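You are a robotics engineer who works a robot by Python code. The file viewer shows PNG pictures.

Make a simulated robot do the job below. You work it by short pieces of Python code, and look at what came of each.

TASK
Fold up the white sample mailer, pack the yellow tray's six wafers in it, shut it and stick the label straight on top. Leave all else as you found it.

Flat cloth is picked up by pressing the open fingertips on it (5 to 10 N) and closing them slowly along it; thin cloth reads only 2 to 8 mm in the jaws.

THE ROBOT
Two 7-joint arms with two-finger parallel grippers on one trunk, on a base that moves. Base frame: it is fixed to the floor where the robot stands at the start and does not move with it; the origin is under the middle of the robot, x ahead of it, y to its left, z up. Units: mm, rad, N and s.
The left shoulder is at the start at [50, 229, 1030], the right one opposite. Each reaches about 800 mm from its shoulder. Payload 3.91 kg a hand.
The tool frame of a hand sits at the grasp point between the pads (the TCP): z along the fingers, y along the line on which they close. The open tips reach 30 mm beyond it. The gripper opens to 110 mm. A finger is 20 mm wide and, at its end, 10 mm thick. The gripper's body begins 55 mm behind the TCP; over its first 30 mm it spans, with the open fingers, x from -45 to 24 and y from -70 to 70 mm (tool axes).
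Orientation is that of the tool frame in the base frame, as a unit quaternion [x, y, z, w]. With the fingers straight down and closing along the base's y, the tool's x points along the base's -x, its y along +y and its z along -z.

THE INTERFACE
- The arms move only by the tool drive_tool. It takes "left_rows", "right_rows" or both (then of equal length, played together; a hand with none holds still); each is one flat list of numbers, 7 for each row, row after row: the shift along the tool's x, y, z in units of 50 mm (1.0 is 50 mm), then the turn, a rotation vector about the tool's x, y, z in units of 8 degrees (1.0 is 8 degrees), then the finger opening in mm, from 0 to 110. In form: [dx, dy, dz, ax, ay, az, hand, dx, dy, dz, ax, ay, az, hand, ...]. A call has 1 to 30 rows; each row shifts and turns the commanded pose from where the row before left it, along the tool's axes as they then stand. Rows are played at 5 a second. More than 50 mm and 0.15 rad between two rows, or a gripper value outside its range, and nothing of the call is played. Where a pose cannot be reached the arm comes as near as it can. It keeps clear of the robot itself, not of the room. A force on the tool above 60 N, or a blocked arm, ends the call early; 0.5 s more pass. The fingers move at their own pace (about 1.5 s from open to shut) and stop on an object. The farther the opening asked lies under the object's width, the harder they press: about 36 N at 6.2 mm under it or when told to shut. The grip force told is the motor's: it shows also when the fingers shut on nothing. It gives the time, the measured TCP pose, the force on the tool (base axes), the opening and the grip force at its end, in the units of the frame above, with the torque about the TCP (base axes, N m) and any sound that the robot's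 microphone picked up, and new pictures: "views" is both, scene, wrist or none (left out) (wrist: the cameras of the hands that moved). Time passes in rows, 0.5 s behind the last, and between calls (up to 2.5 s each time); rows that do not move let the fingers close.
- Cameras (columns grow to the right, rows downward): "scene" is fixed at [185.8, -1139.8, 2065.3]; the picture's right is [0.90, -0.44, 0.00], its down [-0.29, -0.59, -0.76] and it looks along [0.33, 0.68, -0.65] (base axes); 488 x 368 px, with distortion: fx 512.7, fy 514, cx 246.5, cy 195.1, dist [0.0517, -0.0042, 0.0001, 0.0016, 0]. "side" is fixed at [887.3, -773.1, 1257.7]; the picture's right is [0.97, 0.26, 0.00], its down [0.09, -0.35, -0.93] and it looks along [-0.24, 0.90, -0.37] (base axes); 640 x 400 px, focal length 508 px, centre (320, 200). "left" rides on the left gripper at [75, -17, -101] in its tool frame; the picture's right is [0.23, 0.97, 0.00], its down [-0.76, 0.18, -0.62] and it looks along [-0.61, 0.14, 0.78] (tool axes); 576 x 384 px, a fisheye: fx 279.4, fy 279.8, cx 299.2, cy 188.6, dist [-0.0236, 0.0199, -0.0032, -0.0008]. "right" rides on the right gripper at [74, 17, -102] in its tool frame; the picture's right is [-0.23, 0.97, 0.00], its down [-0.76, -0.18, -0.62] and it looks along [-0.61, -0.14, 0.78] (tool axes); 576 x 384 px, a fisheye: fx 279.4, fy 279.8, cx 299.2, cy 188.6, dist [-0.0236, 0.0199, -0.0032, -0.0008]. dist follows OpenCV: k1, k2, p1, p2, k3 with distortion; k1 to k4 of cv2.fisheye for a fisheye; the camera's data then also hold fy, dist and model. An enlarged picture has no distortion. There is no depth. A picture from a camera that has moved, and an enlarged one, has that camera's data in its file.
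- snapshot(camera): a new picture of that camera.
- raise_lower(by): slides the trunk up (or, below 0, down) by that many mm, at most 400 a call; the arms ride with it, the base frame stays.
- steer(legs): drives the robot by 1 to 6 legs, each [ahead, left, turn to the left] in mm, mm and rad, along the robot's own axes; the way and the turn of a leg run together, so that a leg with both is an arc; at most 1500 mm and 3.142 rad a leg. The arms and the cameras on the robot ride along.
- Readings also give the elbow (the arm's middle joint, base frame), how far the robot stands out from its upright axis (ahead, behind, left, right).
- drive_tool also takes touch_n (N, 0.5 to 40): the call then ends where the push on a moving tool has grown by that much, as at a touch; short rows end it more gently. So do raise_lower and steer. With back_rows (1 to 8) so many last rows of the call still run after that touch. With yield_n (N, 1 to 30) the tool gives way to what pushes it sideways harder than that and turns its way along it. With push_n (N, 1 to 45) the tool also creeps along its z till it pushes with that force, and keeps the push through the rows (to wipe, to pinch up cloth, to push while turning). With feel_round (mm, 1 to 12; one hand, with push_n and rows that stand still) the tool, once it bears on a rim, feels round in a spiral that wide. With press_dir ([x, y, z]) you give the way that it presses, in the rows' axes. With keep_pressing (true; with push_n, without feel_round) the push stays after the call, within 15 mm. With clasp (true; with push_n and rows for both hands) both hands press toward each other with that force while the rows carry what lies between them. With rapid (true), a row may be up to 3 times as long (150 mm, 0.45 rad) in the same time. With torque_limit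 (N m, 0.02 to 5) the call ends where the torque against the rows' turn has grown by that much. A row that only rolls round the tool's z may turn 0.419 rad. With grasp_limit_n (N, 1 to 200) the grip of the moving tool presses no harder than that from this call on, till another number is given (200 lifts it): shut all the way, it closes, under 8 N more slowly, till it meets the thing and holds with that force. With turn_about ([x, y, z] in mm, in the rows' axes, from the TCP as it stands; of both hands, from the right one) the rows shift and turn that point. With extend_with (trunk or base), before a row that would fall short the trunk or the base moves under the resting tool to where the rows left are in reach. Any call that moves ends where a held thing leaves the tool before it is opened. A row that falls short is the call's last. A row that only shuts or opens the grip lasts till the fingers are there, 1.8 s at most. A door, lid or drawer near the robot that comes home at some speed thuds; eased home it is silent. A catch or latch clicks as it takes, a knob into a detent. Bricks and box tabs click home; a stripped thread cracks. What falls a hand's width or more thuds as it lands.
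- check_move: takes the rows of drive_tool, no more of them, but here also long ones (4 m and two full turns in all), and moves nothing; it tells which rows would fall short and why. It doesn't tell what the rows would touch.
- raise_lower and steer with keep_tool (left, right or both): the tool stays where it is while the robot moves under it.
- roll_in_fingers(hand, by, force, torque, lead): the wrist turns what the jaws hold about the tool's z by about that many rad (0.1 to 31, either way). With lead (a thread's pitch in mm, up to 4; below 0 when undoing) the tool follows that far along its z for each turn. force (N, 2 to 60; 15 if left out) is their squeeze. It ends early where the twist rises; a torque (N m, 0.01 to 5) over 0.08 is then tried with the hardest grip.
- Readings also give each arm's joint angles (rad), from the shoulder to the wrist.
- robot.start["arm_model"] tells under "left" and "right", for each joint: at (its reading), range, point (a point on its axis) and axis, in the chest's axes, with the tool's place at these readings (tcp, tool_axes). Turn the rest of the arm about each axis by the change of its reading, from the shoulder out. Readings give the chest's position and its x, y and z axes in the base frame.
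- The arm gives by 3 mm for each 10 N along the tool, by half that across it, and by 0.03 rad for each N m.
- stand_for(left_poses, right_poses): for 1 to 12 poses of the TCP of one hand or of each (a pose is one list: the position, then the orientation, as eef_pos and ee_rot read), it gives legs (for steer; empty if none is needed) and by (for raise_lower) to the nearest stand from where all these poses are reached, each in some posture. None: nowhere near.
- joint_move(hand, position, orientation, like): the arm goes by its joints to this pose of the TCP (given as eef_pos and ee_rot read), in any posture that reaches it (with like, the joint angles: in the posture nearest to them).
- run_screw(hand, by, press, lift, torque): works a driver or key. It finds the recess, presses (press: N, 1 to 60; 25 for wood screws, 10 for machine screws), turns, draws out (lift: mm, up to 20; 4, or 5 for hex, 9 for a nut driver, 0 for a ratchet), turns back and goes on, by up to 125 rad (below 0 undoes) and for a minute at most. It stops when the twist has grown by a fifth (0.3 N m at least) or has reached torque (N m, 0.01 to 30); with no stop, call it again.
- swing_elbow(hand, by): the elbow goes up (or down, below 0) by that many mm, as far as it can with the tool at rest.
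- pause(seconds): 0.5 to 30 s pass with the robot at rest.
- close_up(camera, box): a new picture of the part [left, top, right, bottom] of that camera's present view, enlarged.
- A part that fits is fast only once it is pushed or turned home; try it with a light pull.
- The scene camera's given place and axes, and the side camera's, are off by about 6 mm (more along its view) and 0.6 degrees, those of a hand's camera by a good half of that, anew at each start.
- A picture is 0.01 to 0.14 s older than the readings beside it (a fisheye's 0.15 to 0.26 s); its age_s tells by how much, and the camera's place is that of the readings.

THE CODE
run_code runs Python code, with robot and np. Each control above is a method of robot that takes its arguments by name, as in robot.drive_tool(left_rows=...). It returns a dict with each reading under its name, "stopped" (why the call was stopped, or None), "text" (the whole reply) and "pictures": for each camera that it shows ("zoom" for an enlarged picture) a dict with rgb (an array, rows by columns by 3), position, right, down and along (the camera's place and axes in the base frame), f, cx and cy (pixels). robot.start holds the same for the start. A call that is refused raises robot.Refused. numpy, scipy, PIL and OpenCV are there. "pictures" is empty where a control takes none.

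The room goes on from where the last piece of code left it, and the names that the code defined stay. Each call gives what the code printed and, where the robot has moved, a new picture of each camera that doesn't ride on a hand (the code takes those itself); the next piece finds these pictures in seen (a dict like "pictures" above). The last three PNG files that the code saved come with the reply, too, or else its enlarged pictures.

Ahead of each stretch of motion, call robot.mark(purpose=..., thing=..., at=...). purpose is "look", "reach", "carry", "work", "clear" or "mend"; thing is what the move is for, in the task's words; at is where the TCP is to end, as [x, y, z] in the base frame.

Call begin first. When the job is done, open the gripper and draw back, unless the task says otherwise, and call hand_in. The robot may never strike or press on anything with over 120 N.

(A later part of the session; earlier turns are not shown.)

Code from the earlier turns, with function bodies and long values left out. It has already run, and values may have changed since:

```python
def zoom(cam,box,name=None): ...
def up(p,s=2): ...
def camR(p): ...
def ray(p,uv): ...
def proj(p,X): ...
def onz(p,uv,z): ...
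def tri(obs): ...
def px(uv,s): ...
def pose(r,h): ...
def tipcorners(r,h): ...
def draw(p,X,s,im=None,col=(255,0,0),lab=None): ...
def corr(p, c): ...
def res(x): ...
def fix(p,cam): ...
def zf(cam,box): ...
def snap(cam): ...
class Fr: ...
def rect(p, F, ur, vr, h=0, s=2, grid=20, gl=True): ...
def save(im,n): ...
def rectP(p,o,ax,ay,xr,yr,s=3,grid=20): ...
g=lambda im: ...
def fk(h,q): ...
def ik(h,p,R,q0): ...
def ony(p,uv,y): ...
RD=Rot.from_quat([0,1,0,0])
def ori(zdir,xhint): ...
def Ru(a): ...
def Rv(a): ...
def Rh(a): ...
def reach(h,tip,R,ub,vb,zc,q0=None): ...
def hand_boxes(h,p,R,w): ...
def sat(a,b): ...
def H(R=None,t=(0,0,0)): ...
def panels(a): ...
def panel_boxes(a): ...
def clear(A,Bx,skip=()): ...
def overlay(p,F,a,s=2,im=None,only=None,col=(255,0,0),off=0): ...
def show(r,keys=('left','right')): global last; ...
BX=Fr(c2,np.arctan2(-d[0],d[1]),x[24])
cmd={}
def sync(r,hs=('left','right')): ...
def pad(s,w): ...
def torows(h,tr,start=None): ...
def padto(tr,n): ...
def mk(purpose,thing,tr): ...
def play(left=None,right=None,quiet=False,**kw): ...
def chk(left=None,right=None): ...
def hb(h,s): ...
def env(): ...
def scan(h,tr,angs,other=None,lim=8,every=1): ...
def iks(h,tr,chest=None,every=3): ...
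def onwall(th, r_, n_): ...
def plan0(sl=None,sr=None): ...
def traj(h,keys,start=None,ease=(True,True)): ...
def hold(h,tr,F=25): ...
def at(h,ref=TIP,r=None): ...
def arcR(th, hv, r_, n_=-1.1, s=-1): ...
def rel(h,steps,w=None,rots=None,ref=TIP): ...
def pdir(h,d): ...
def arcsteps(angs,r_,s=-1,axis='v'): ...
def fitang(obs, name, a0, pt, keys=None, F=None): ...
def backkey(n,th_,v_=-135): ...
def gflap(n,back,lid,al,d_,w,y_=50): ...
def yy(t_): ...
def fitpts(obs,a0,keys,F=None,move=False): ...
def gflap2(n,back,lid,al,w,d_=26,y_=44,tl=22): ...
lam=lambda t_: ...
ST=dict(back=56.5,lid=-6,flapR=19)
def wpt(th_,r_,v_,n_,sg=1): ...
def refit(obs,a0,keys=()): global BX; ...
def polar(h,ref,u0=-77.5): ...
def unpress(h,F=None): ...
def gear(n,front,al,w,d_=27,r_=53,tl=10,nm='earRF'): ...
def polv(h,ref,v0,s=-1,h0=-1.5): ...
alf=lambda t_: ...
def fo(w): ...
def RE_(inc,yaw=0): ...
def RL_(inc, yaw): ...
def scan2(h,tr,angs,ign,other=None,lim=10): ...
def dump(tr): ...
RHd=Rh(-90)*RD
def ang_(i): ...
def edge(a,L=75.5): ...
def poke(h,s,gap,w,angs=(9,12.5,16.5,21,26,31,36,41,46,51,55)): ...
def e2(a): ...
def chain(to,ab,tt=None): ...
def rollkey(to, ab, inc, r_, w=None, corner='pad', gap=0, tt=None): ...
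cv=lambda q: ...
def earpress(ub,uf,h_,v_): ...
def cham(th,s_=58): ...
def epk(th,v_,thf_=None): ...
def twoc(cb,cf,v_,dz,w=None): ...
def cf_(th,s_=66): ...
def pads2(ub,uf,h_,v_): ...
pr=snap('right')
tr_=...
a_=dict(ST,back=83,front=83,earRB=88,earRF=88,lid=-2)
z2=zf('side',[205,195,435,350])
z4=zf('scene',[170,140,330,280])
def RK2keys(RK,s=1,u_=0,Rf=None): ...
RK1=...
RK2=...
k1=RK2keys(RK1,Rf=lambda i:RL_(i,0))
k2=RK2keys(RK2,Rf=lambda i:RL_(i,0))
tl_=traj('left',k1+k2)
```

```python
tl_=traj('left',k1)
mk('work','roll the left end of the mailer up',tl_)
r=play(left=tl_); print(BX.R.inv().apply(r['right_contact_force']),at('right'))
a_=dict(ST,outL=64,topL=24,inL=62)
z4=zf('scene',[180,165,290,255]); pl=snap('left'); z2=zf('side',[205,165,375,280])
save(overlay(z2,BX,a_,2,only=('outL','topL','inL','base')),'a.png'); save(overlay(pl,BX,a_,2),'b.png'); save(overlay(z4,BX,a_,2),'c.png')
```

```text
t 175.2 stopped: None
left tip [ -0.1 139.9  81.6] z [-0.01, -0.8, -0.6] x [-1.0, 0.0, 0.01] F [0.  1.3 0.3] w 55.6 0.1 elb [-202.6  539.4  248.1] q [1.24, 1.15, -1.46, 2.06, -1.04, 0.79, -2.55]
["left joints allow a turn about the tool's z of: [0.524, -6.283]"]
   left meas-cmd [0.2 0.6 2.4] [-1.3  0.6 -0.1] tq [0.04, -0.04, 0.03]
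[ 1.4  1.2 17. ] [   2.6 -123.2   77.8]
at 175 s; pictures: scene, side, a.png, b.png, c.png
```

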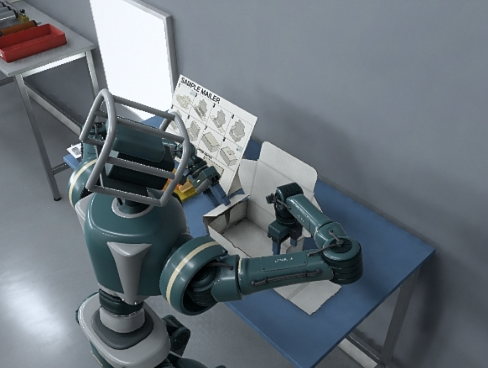

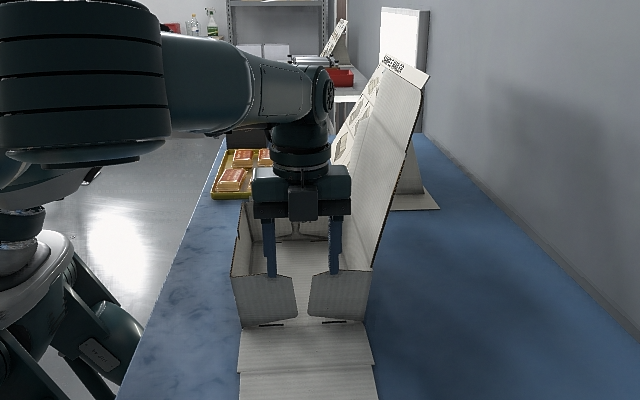

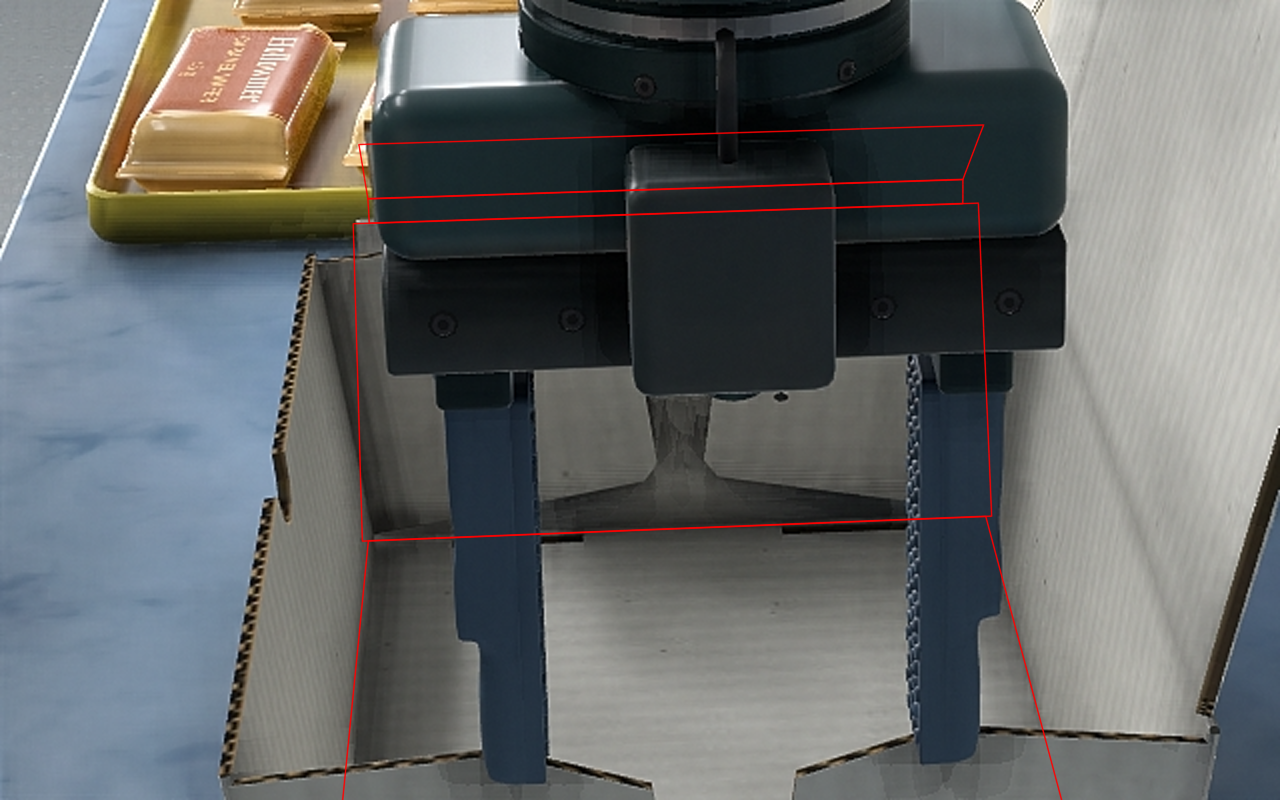

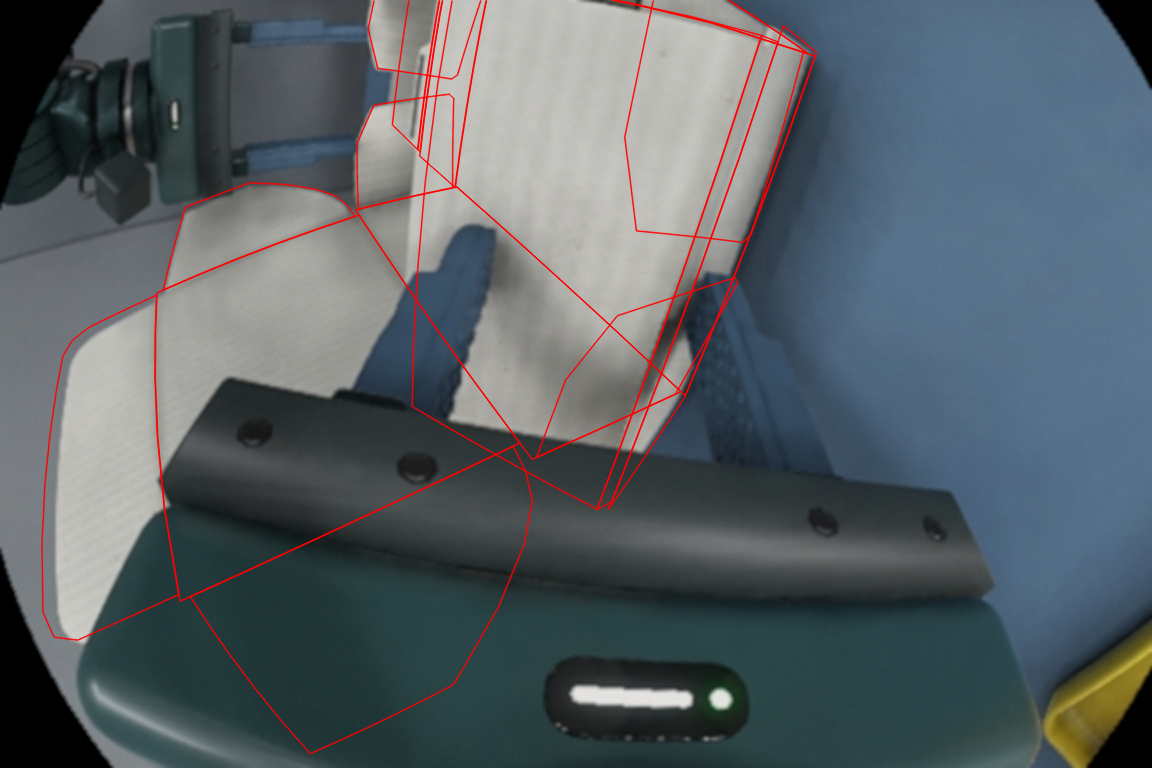

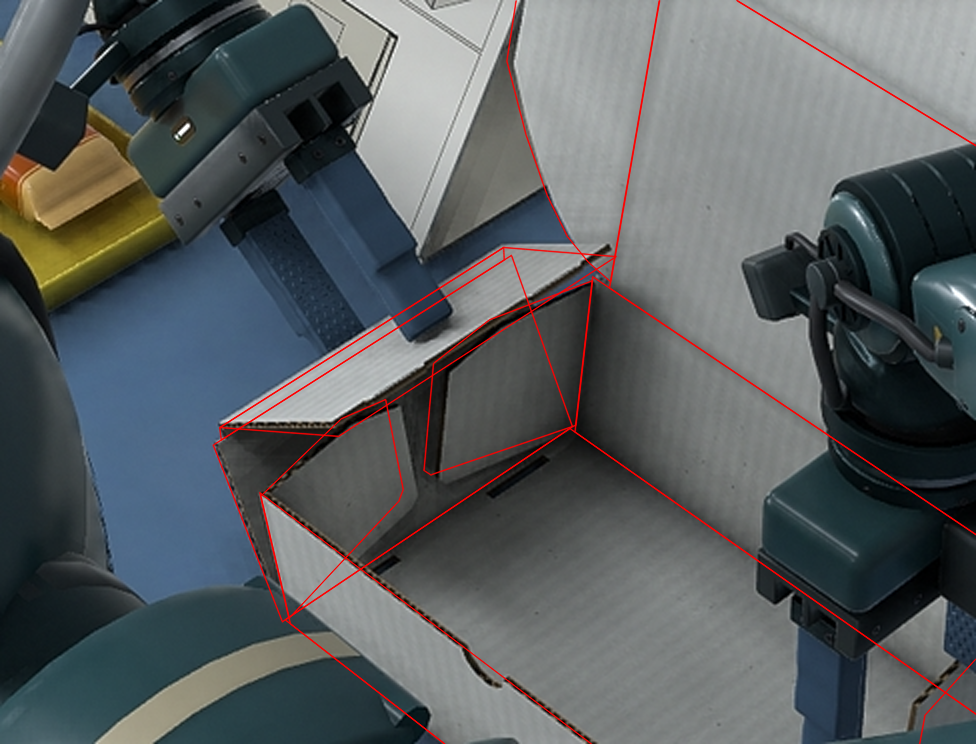

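```python
RK2=[(3,75,168,47,46,56,'pad'),(2,83,188,59,47,56,'pad'),(2,88,210,72,48,None,'pad'),(2,89.5,230,84,52,None,'pad'),(2,90,246,90,56,None,'pad')]
k2=RK2keys(RK2,Rf=lambda i:RL_(i,0))
tl_=traj('left',k2)
tr_=traj('right',[(3,)+pads2(26.1,-26.1,64.9,-123)])
mk('work','roll the left end of the mailer over its ears',tl_)
r=play(left=tl_,right=tr_)
ST.update(back=87.5,front=87.5,earLF=90,earLB=90)
a_=dict(ST,outL=90,topL=73,inL=83)
z4=zf('scene',[190,175,290,255]); pl=snap('left'); z2=zf('side',[215,175,375,280])
save(overlay(z2,BX,a_,2,only=('outL','topL','inL','base','front')),'a.png'); save(overlay(pl,BX,a_,2,only=('outL','topL','inL','base','front')),'b.png'); save(overlay(z4,BX,a_,2,only=('outL','topL','inL','base','front')),'c.png')
```

```text
75 168 47 [121.3  73.5] 56 {'rho': 58.0, 'gap': -1.2, 'wq': 57.3}
83 188 59 [110.2  63.6] 56 {'rho': 51.2, 'gap': -0.0, 'wq': 56.1}
88 210 72 [105.9  52. ] 49.8 {'rho': 45.9, 'gap': 0.0, 'wq': 49.8}
89.5 230 84 [107.6  40.1] 41.7 {'rho': 39.4, 'gap': -0.0, 'wq': 41.7}
90 246 90 [112.1  29.4] 31.9 {'rho': 30.9, 'gap': 0.0, 'wq': 31.9}
t 178.4 stopped: None
left tip [ -0.8 111.1  31.5] z [-0.0, -0.02, -1.0] x [-1.0, -0.0, 0.01] F [ 0.8 -1.2  1.8] w 32.6 3.1 elb [-62.6 401.1 298.3] q [1.59, 0.53, -1.74, 1.96, -1.6, 1.4, -1.69]
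right tip [   1.7 -123.    73.7] z [0.0, 0.0, -1.0] x [-0.0, 1.0, 0.0] F [ 1.1 -1.3 17.3] w 50.9 0.0 elb [-111.5 -397.8  353.3] q [1.84, 0.76, -1.89, 2.03, -1.45, 1.36, -0.38]
["left joints allow a turn about the tool's z of: [1.222, -4.712]", "right joints allow a turn about the tool's z of: [3.316, -2.618]"]
   left meas-cmd [-0.7 -0.4  2.1] [-1.   0.3  0.2] tq [-0.03, -0.06, -0.02]
   right meas-cmd [ 1.6 -0.1  8.8] [ 0.1 -0.2  0.2] tq [0.0, 0.03, -0.02]
at 178 s; pictures: scene, side, a.png, b.png, c.png
```

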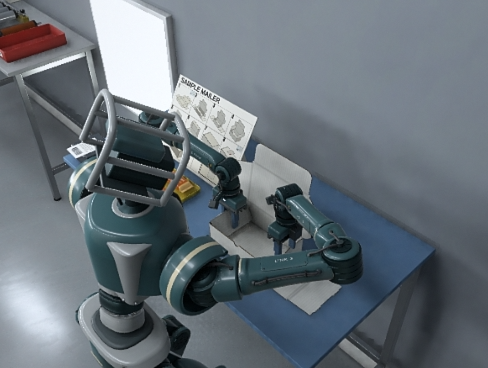

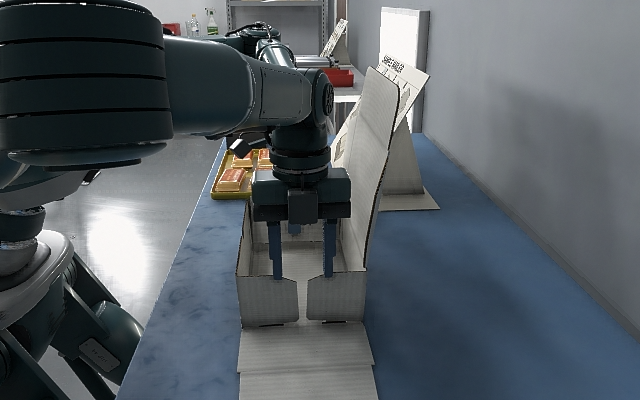

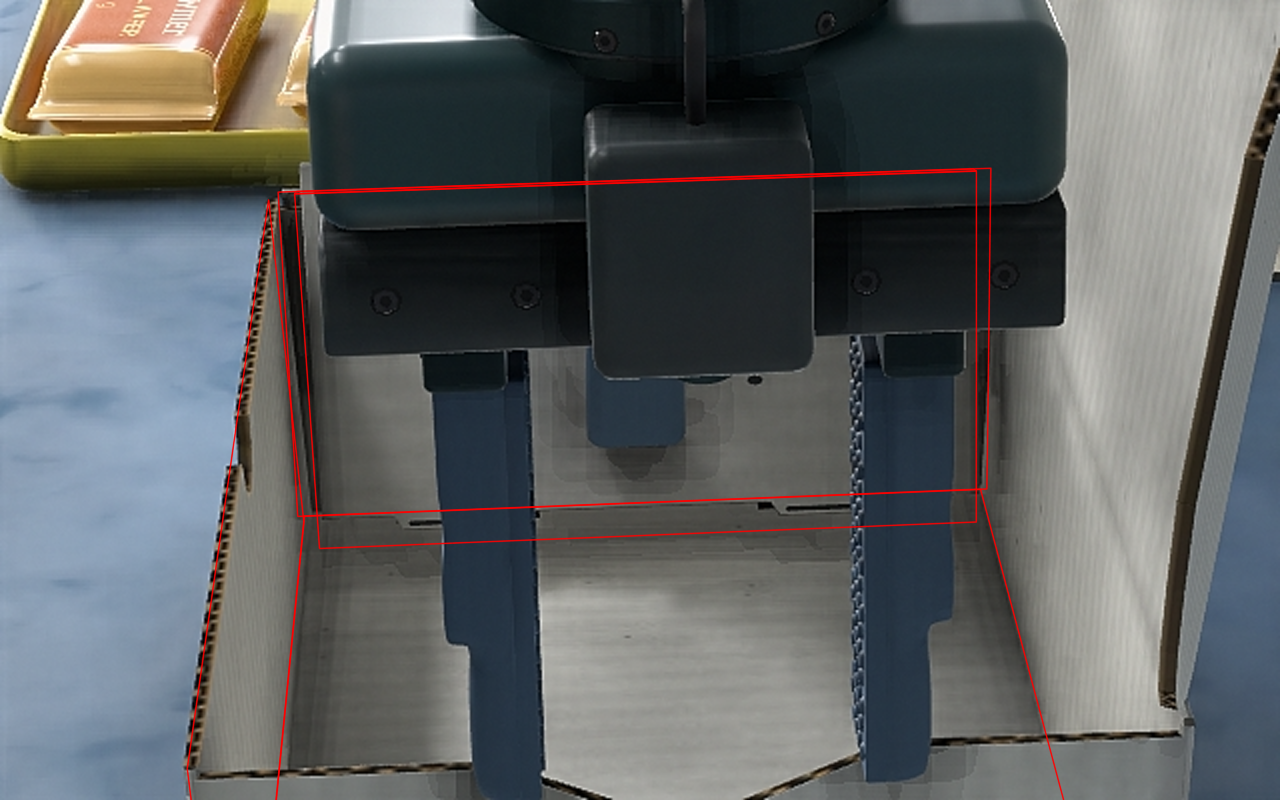

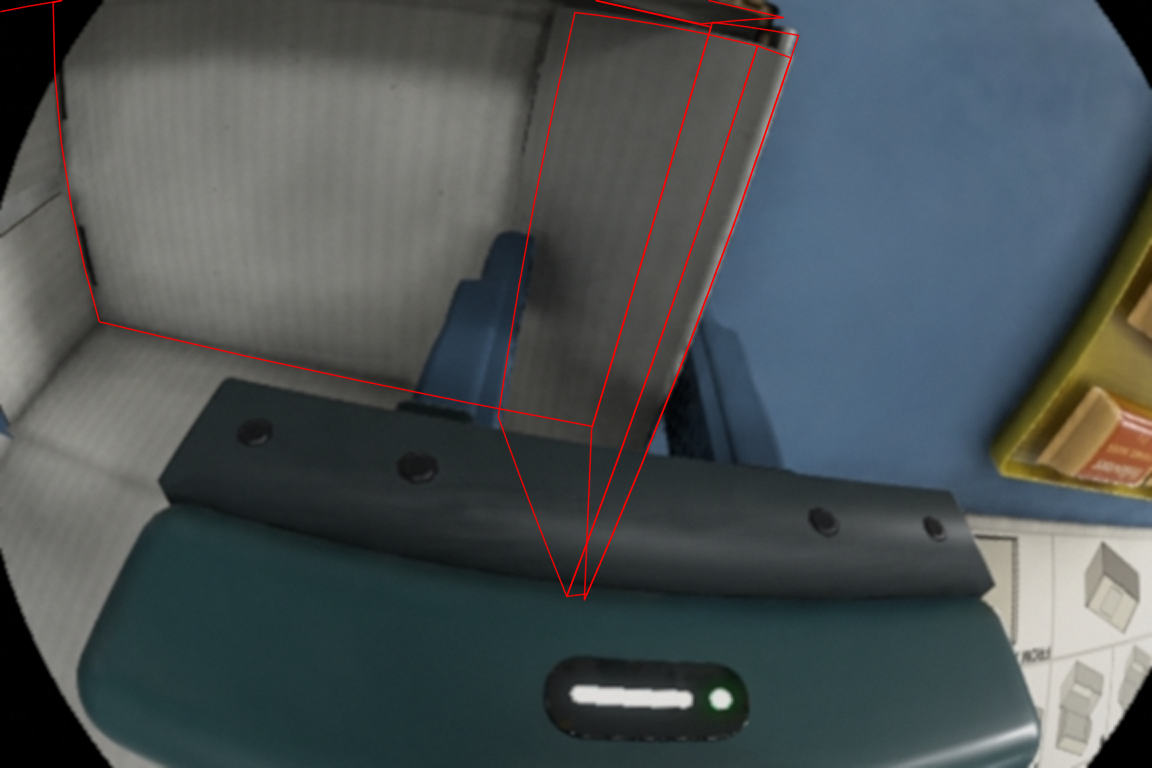

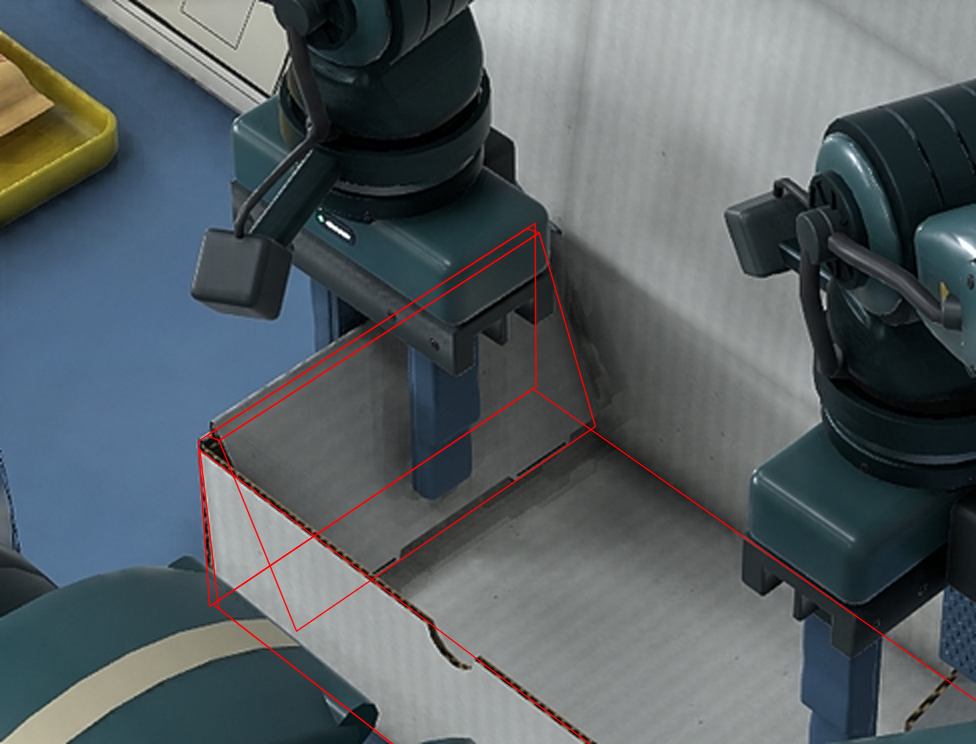

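```python
tl_=traj('left',[(2,(0,118.2,23),RD,20),(1,(0,121,20),RD,14.5),(1,(0,122.9,17.5),RD,11),(1,(0,123.4,15),RD,7.5),(3,(0,123.4,7),RD,7.5)])
mk('work','lock the left end of the mailer: tabs into their slots',tl_)
r=play(left=tl_); print(BX.R.inv().apply(r['right_contact_force']),at('right'))
a_=dict(ST,outL=90,topL=90,inL=90)
z4=zf('scene',[200,190,280,250]); pl=snap('left'); z2=zf('side',[225,185,355,270])
save(overlay(z2,BX,a_,2,only=('outL','topL','inL','base','front')),'a.png'); save(up(pl,2),'b.png'); save(up(z4,2),'c.png')
```

```text
t 180.9 stopped: None
left tip [ -2.7 121.9   9.5] z [-0.0, -0.01, -1.0] x [-1.0, 0.01, 0.0] F [-2.1 -2.4  4.2] w 8.6 20.6 elb [-65.5 410.5 287.7] q [1.56, 0.55, -1.78, 1.96, -1.66, 1.37, -1.71]
["left joints allow a turn about the tool's z of: [1.222, -4.712]"]
   left meas-cmd [-2.6 -1.3  2.5] [-0.3  0.2 -0.3] tq [0.68, -0.1, 0.03]
[ 2.2  0.8 16.6] [   1.6 -123.1   73.7]
at 181 s; pictures: scene, side, a.png, b.png, c.png
```

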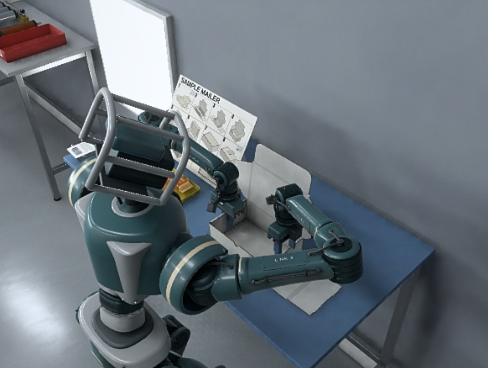

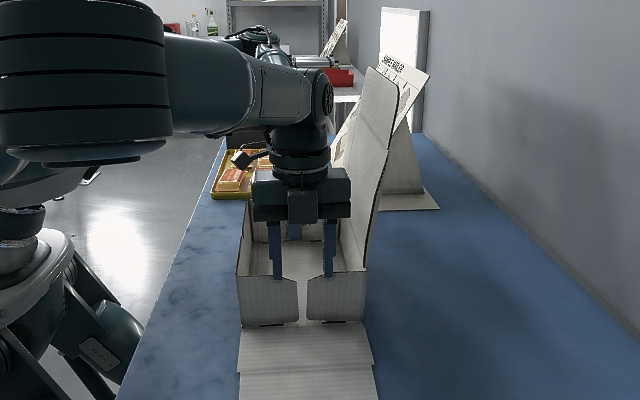

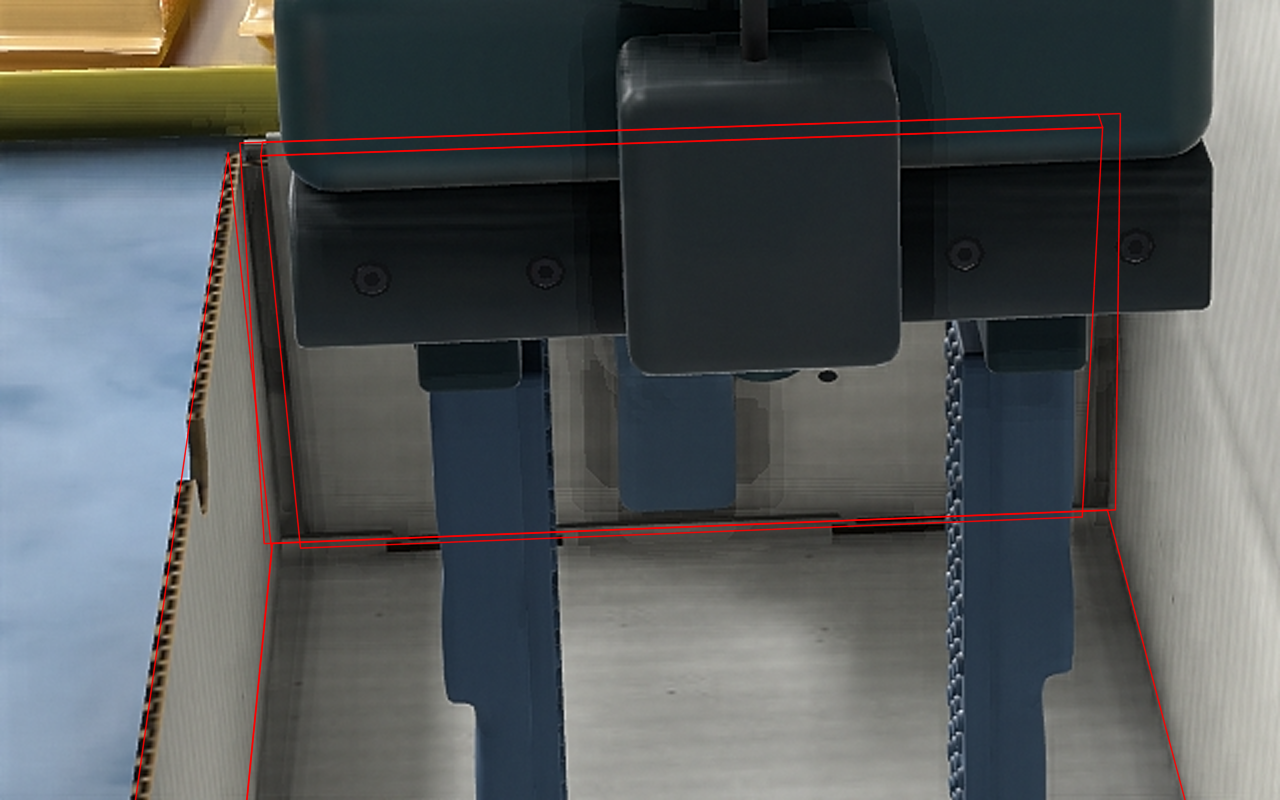

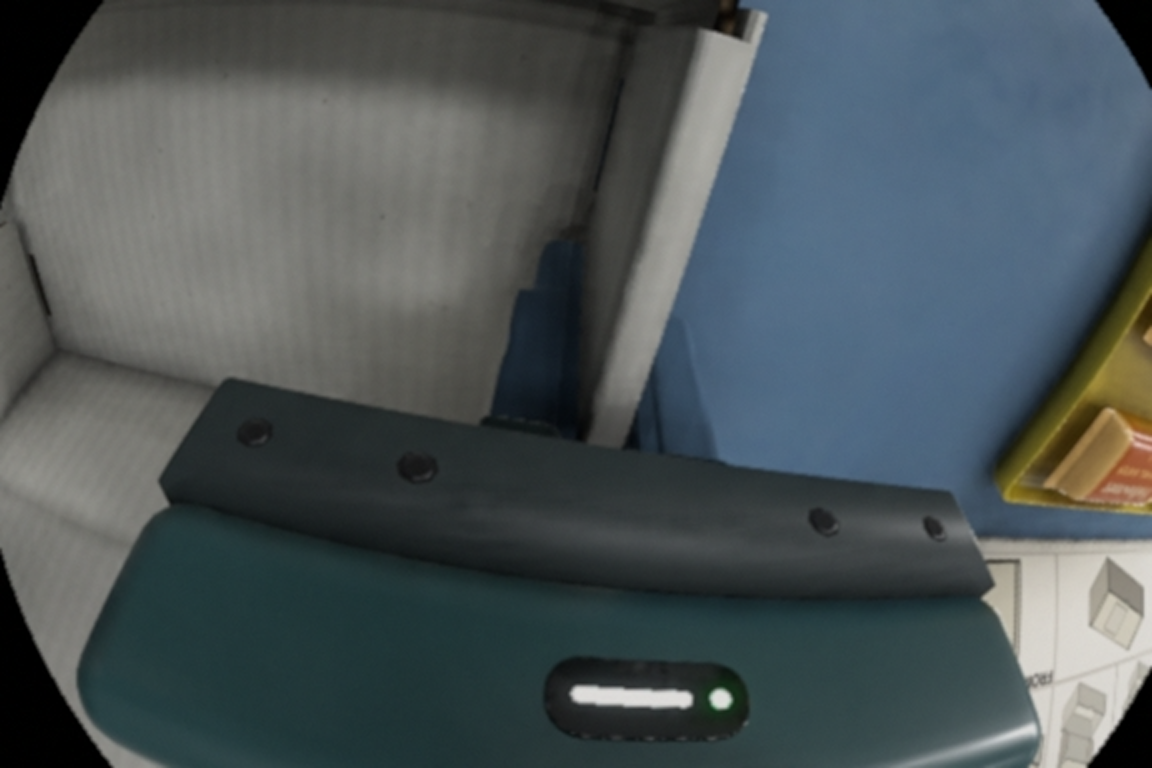

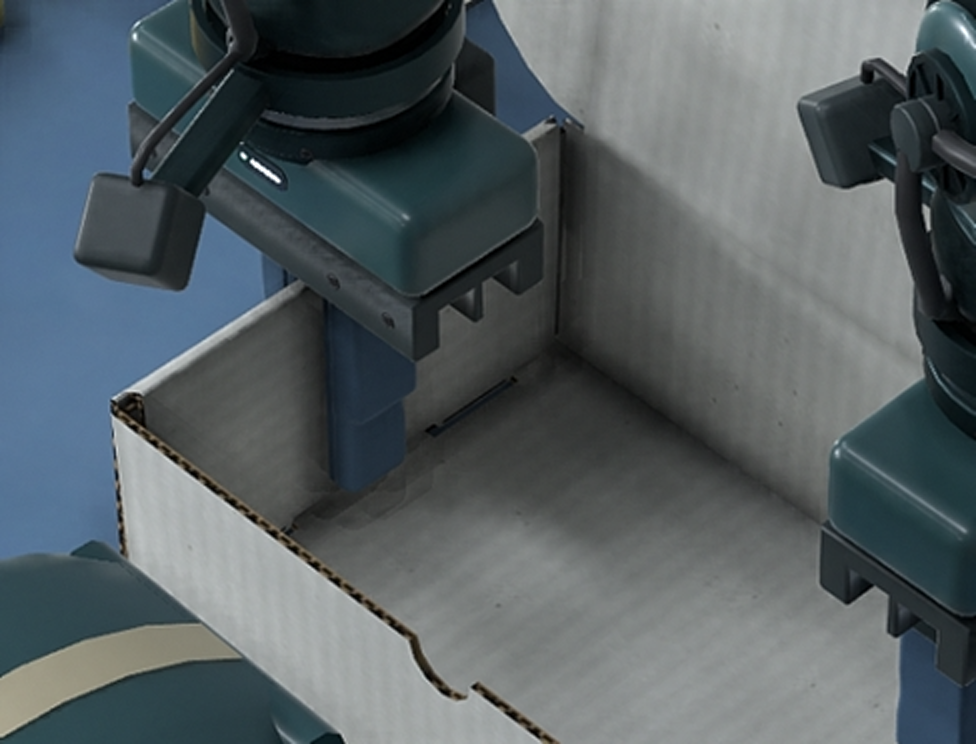

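```python
print(r['text'])
z4=zf('scene',[226,212,250,232]); z2=zf('side',[250,228,335,250]); z3=zf('left',[270,0,400,130])
save(up(z2,2),'a.png'); save(g(up(z4,2)),'b.png'); save(g(up(z3,2)),'c.png')
```

```text
time_s: 180.9
left_eef_pos: [636.3, -13.7, 902.6]
left_ee_rot: [-0.167, 0.986, -0.003, -0.001]
left_contact_force: [-1.2, -3.0, 4.2]
left_torque: [0.68, 0.13, 0.03]
left_grip_width: 8.6
left_finger_force: 20.6
left_joint angles: [1.56, 0.553, -1.782, 1.957, -1.656, 1.37, -1.707]
left_elbow: [487.1, 243.9, 1150.2]
right_eef_pos: [722.1, -243.5, 966.8]
right_ee_rot: [0.576, 0.818, 0.003, 0.0]
right_contact_force: [1.8, 1.5, 16.6]
right_torque: [0.07, 0.06, 0.0]
right_grip_width: 50.9
right_finger_force: 0.2
right_joint angles: [1.836, 0.763, -1.895, 2.033, -1.463, 1.356, -0.374]
right_elbow: [692.6, -538.0, 1213.3]
left joints allow a turn about the tool's z of: [1.222, -4.712]
trunk travel left (down, up): [-378.0, 125.0]
robot x, y, heading: [295.8, -216.8, 0.311]
stands out: [455.0, 295.0, 437.0, 496.0]
chest position: [294.2, -216.8, 1161.7]
chest axes: [[0.9512, 0.3086, 0.0014], [-0.3086, 0.9512, 0.0], [-0.0014, -0.0004, 1.0]]
at 181 s; pictures: a.png, b.png, c.png
```

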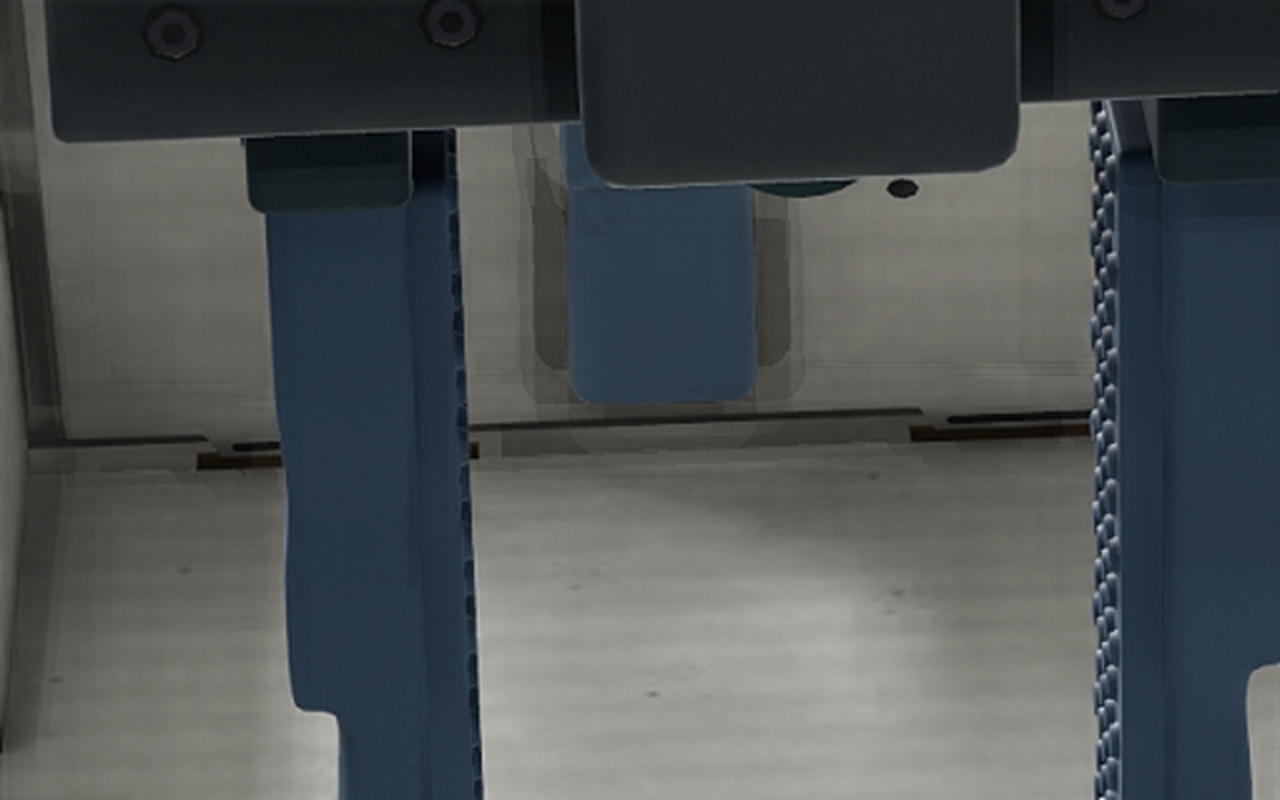

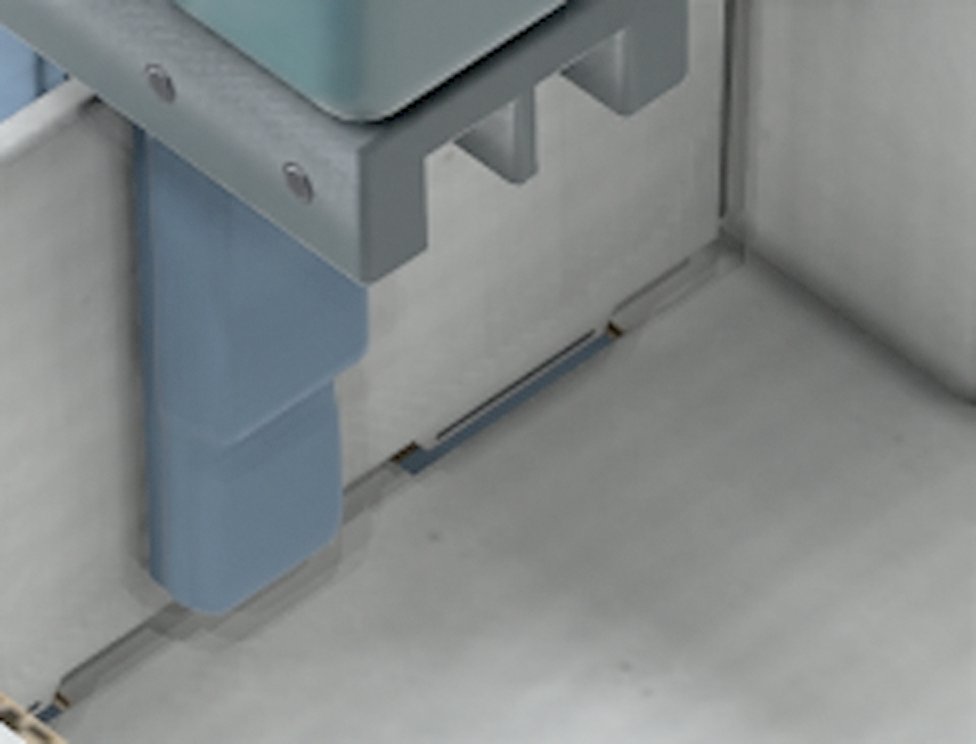

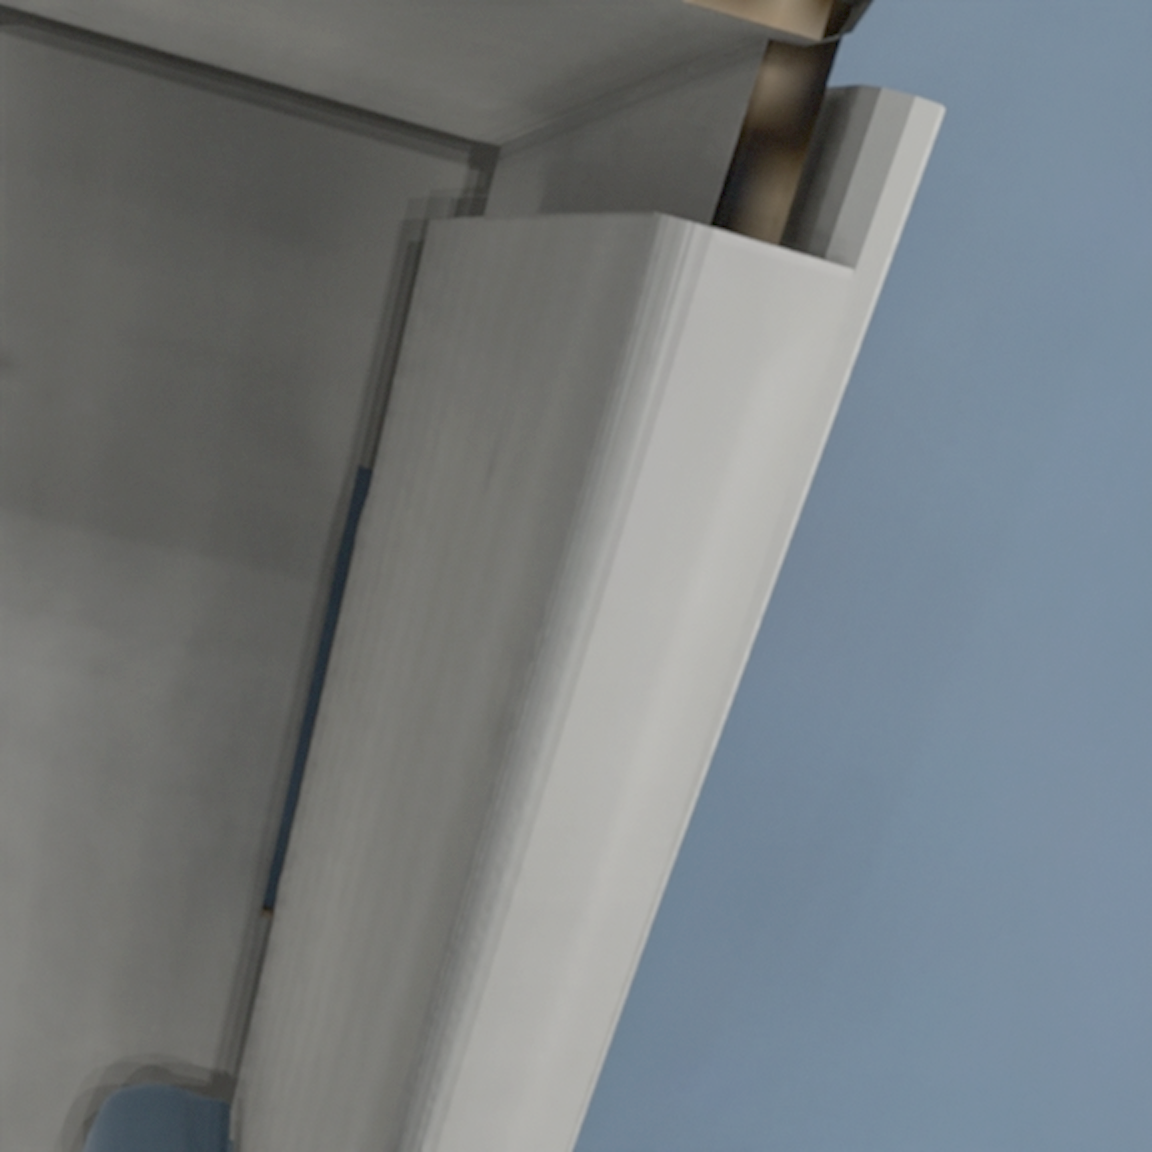

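```python
RT=Rv(-20)*RD; print(RT.apply([0,0,1]),RT.apply([24,0,-85]))
tl_=traj('left',[(1,(1,122.6,10),Rv(-5)*RD,11.5),(2,(10,122.4,13),RT,11.5),(1,(10,122.4,11.5),RT,8),(1,(10,122.4,9),RT,8),(4,(10,122.4,-5),RT,8)])
scan2('left',tl_[:3],dict(ST,outL=90,topL=90,inL=90),('inL','topL','outL','earLF','earLB','base','table'))
mk('work','press the left end down: tabs into their slots',tl_)
r=play(left=tl_); print(BX.R.inv().apply(r['right_contact_force']),at('right'))
z4=zf('scene',[200,190,280,250]); z2=zf('side',[240,215,345,255])
save(up(z2,2),'a.png'); save(g(up(z4,2)),'b.png')
```

```text
[ 0.3  0.  -0.9] [-51.6   0.   71.7]
2 [(5.2, 'body', 'topL'), (6.7, 'body', 'inL'), (6.7, 'body', 'outL'), (7.5, 'body', 'earLF')]
t 182.8 stopped: None
left tip [  9.  122.6   9.3] z [0.35, -0.01, -0.94] x [-0.94, -0.0, -0.35] F [-2.1  3.9 27.6] w 9.2 15.6 elb [-68.3 411.2 289. ] q [1.57, 0.56, -1.87, 2.17, -2.11, 1.37, -1.4]
["left joints allow a turn about the tool's z of: [1.92, -5.061]"]
   left meas-cmd [-1.1  0.3 14.2] [-0.3 -0.4 -0. ] tq [0.73, 0.18, 0.06]
[ 4.4 -0.1 15.5] [   1.7 -122.9   73.7]
at 183 s; pictures: scene, side, a.png, b.png
```

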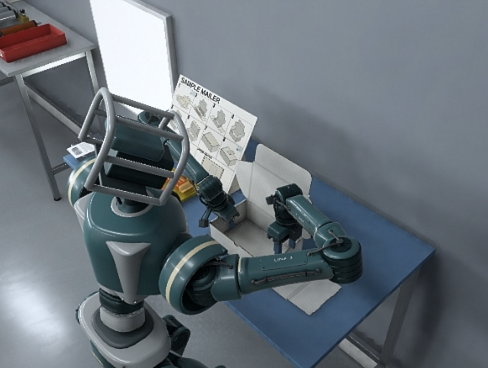

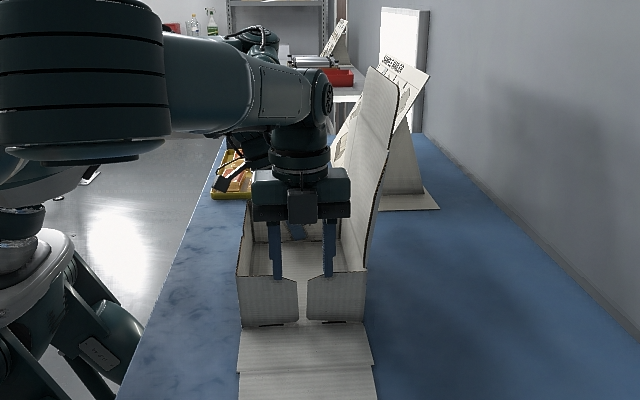

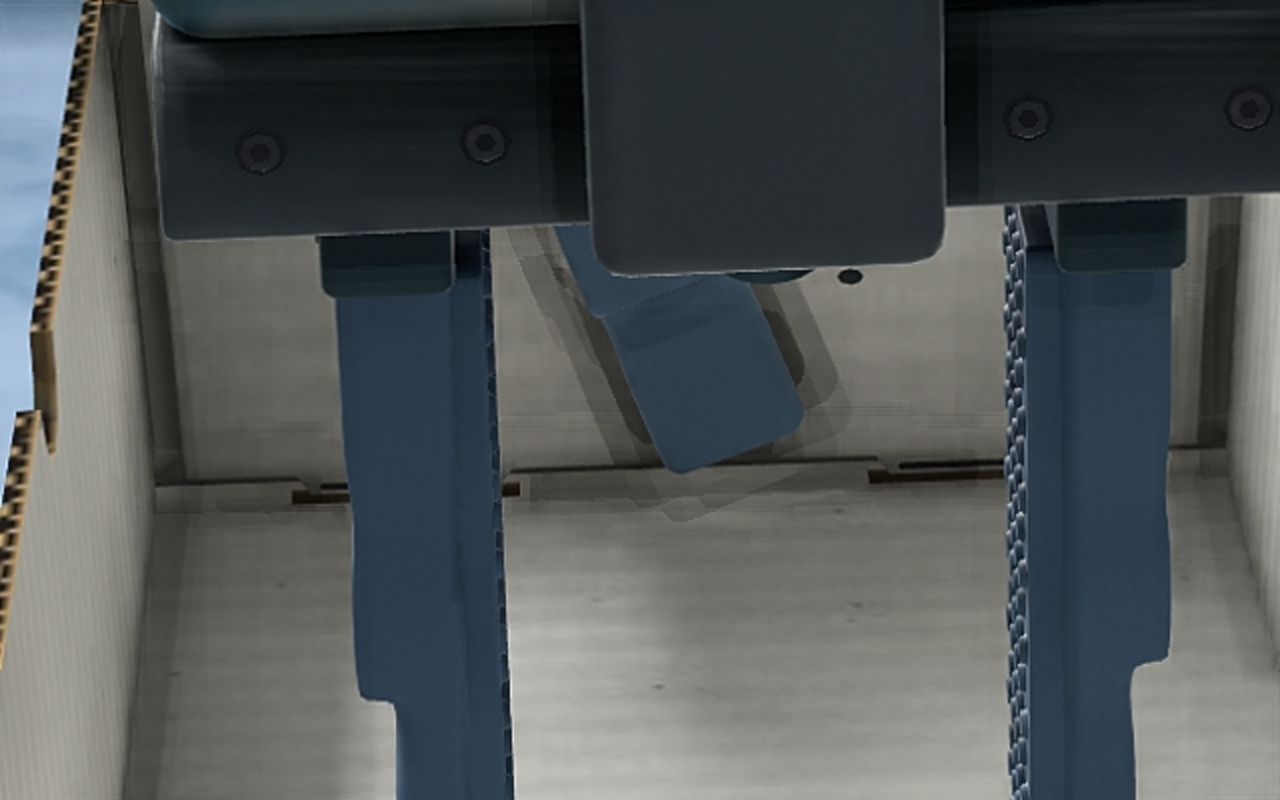

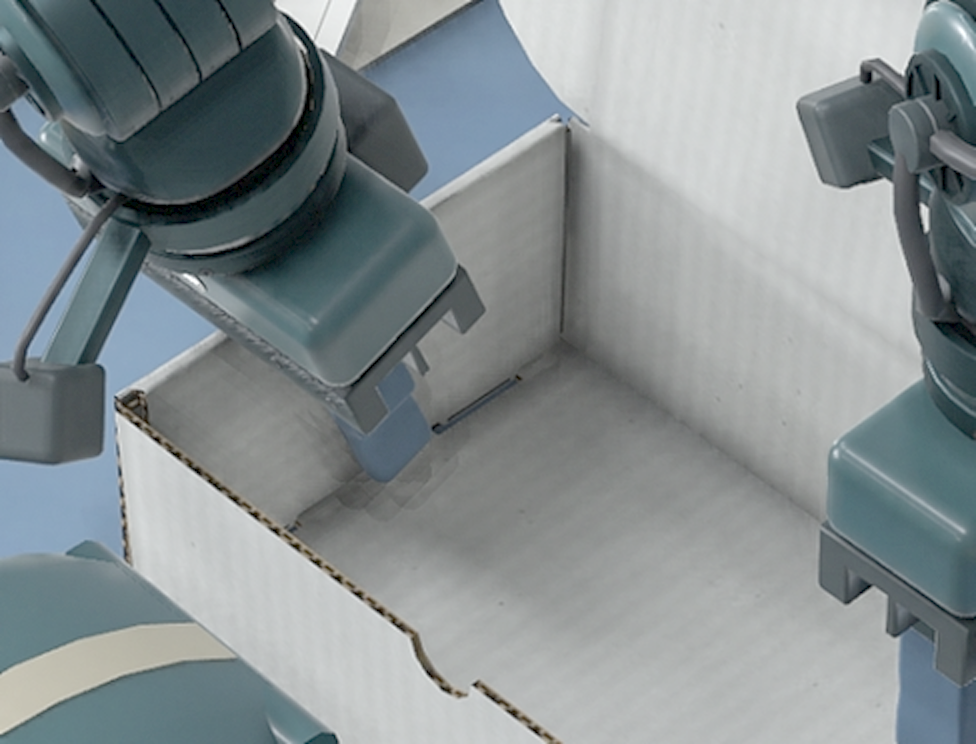

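```python
tl_=traj('left',[(1,(10,122.4,-5),RT,11.3),(2,(10,122.4,-8),RT,11.3),(1,(10,122.4,-9),RT,11.3)])
mk('work','press the left end down: tabs into their slots',tl_)
r=play(left=tl_); print(BX.R.inv().apply(r['right_contact_force']),at('right'))
z4=zf('scene',[200,190,280,250]); z2=zf('side',[240,215,345,255])
save(up(z2,2),'a.png'); save(g(up(z4,2)),'b.png')
```

```text
t 184.8 stopped: None
left tip [  7.  121.3   5.8] z [0.33, -0.02, -0.94] x [-0.94, -0.0, -0.33] F [-1.6  2.8 28. ] w 11.9 3.8 elb [-66.4 411.  286.9] q [1.56, 0.56, -1.86, 2.16, -2.09, 1.35, -1.42]
["left joints allow a turn about the tool's z of: [1.92, -5.236]"]
   left meas-cmd [-2.6 -0.5 14.9] [-1.1  0.8 -0.1] tq [0.26, 0.71, 0.08]
[ 3.4  0.4 16.7] [   1.6 -123.    73.7]
at 185 s; pictures: scene, side, a.png, b.png
```

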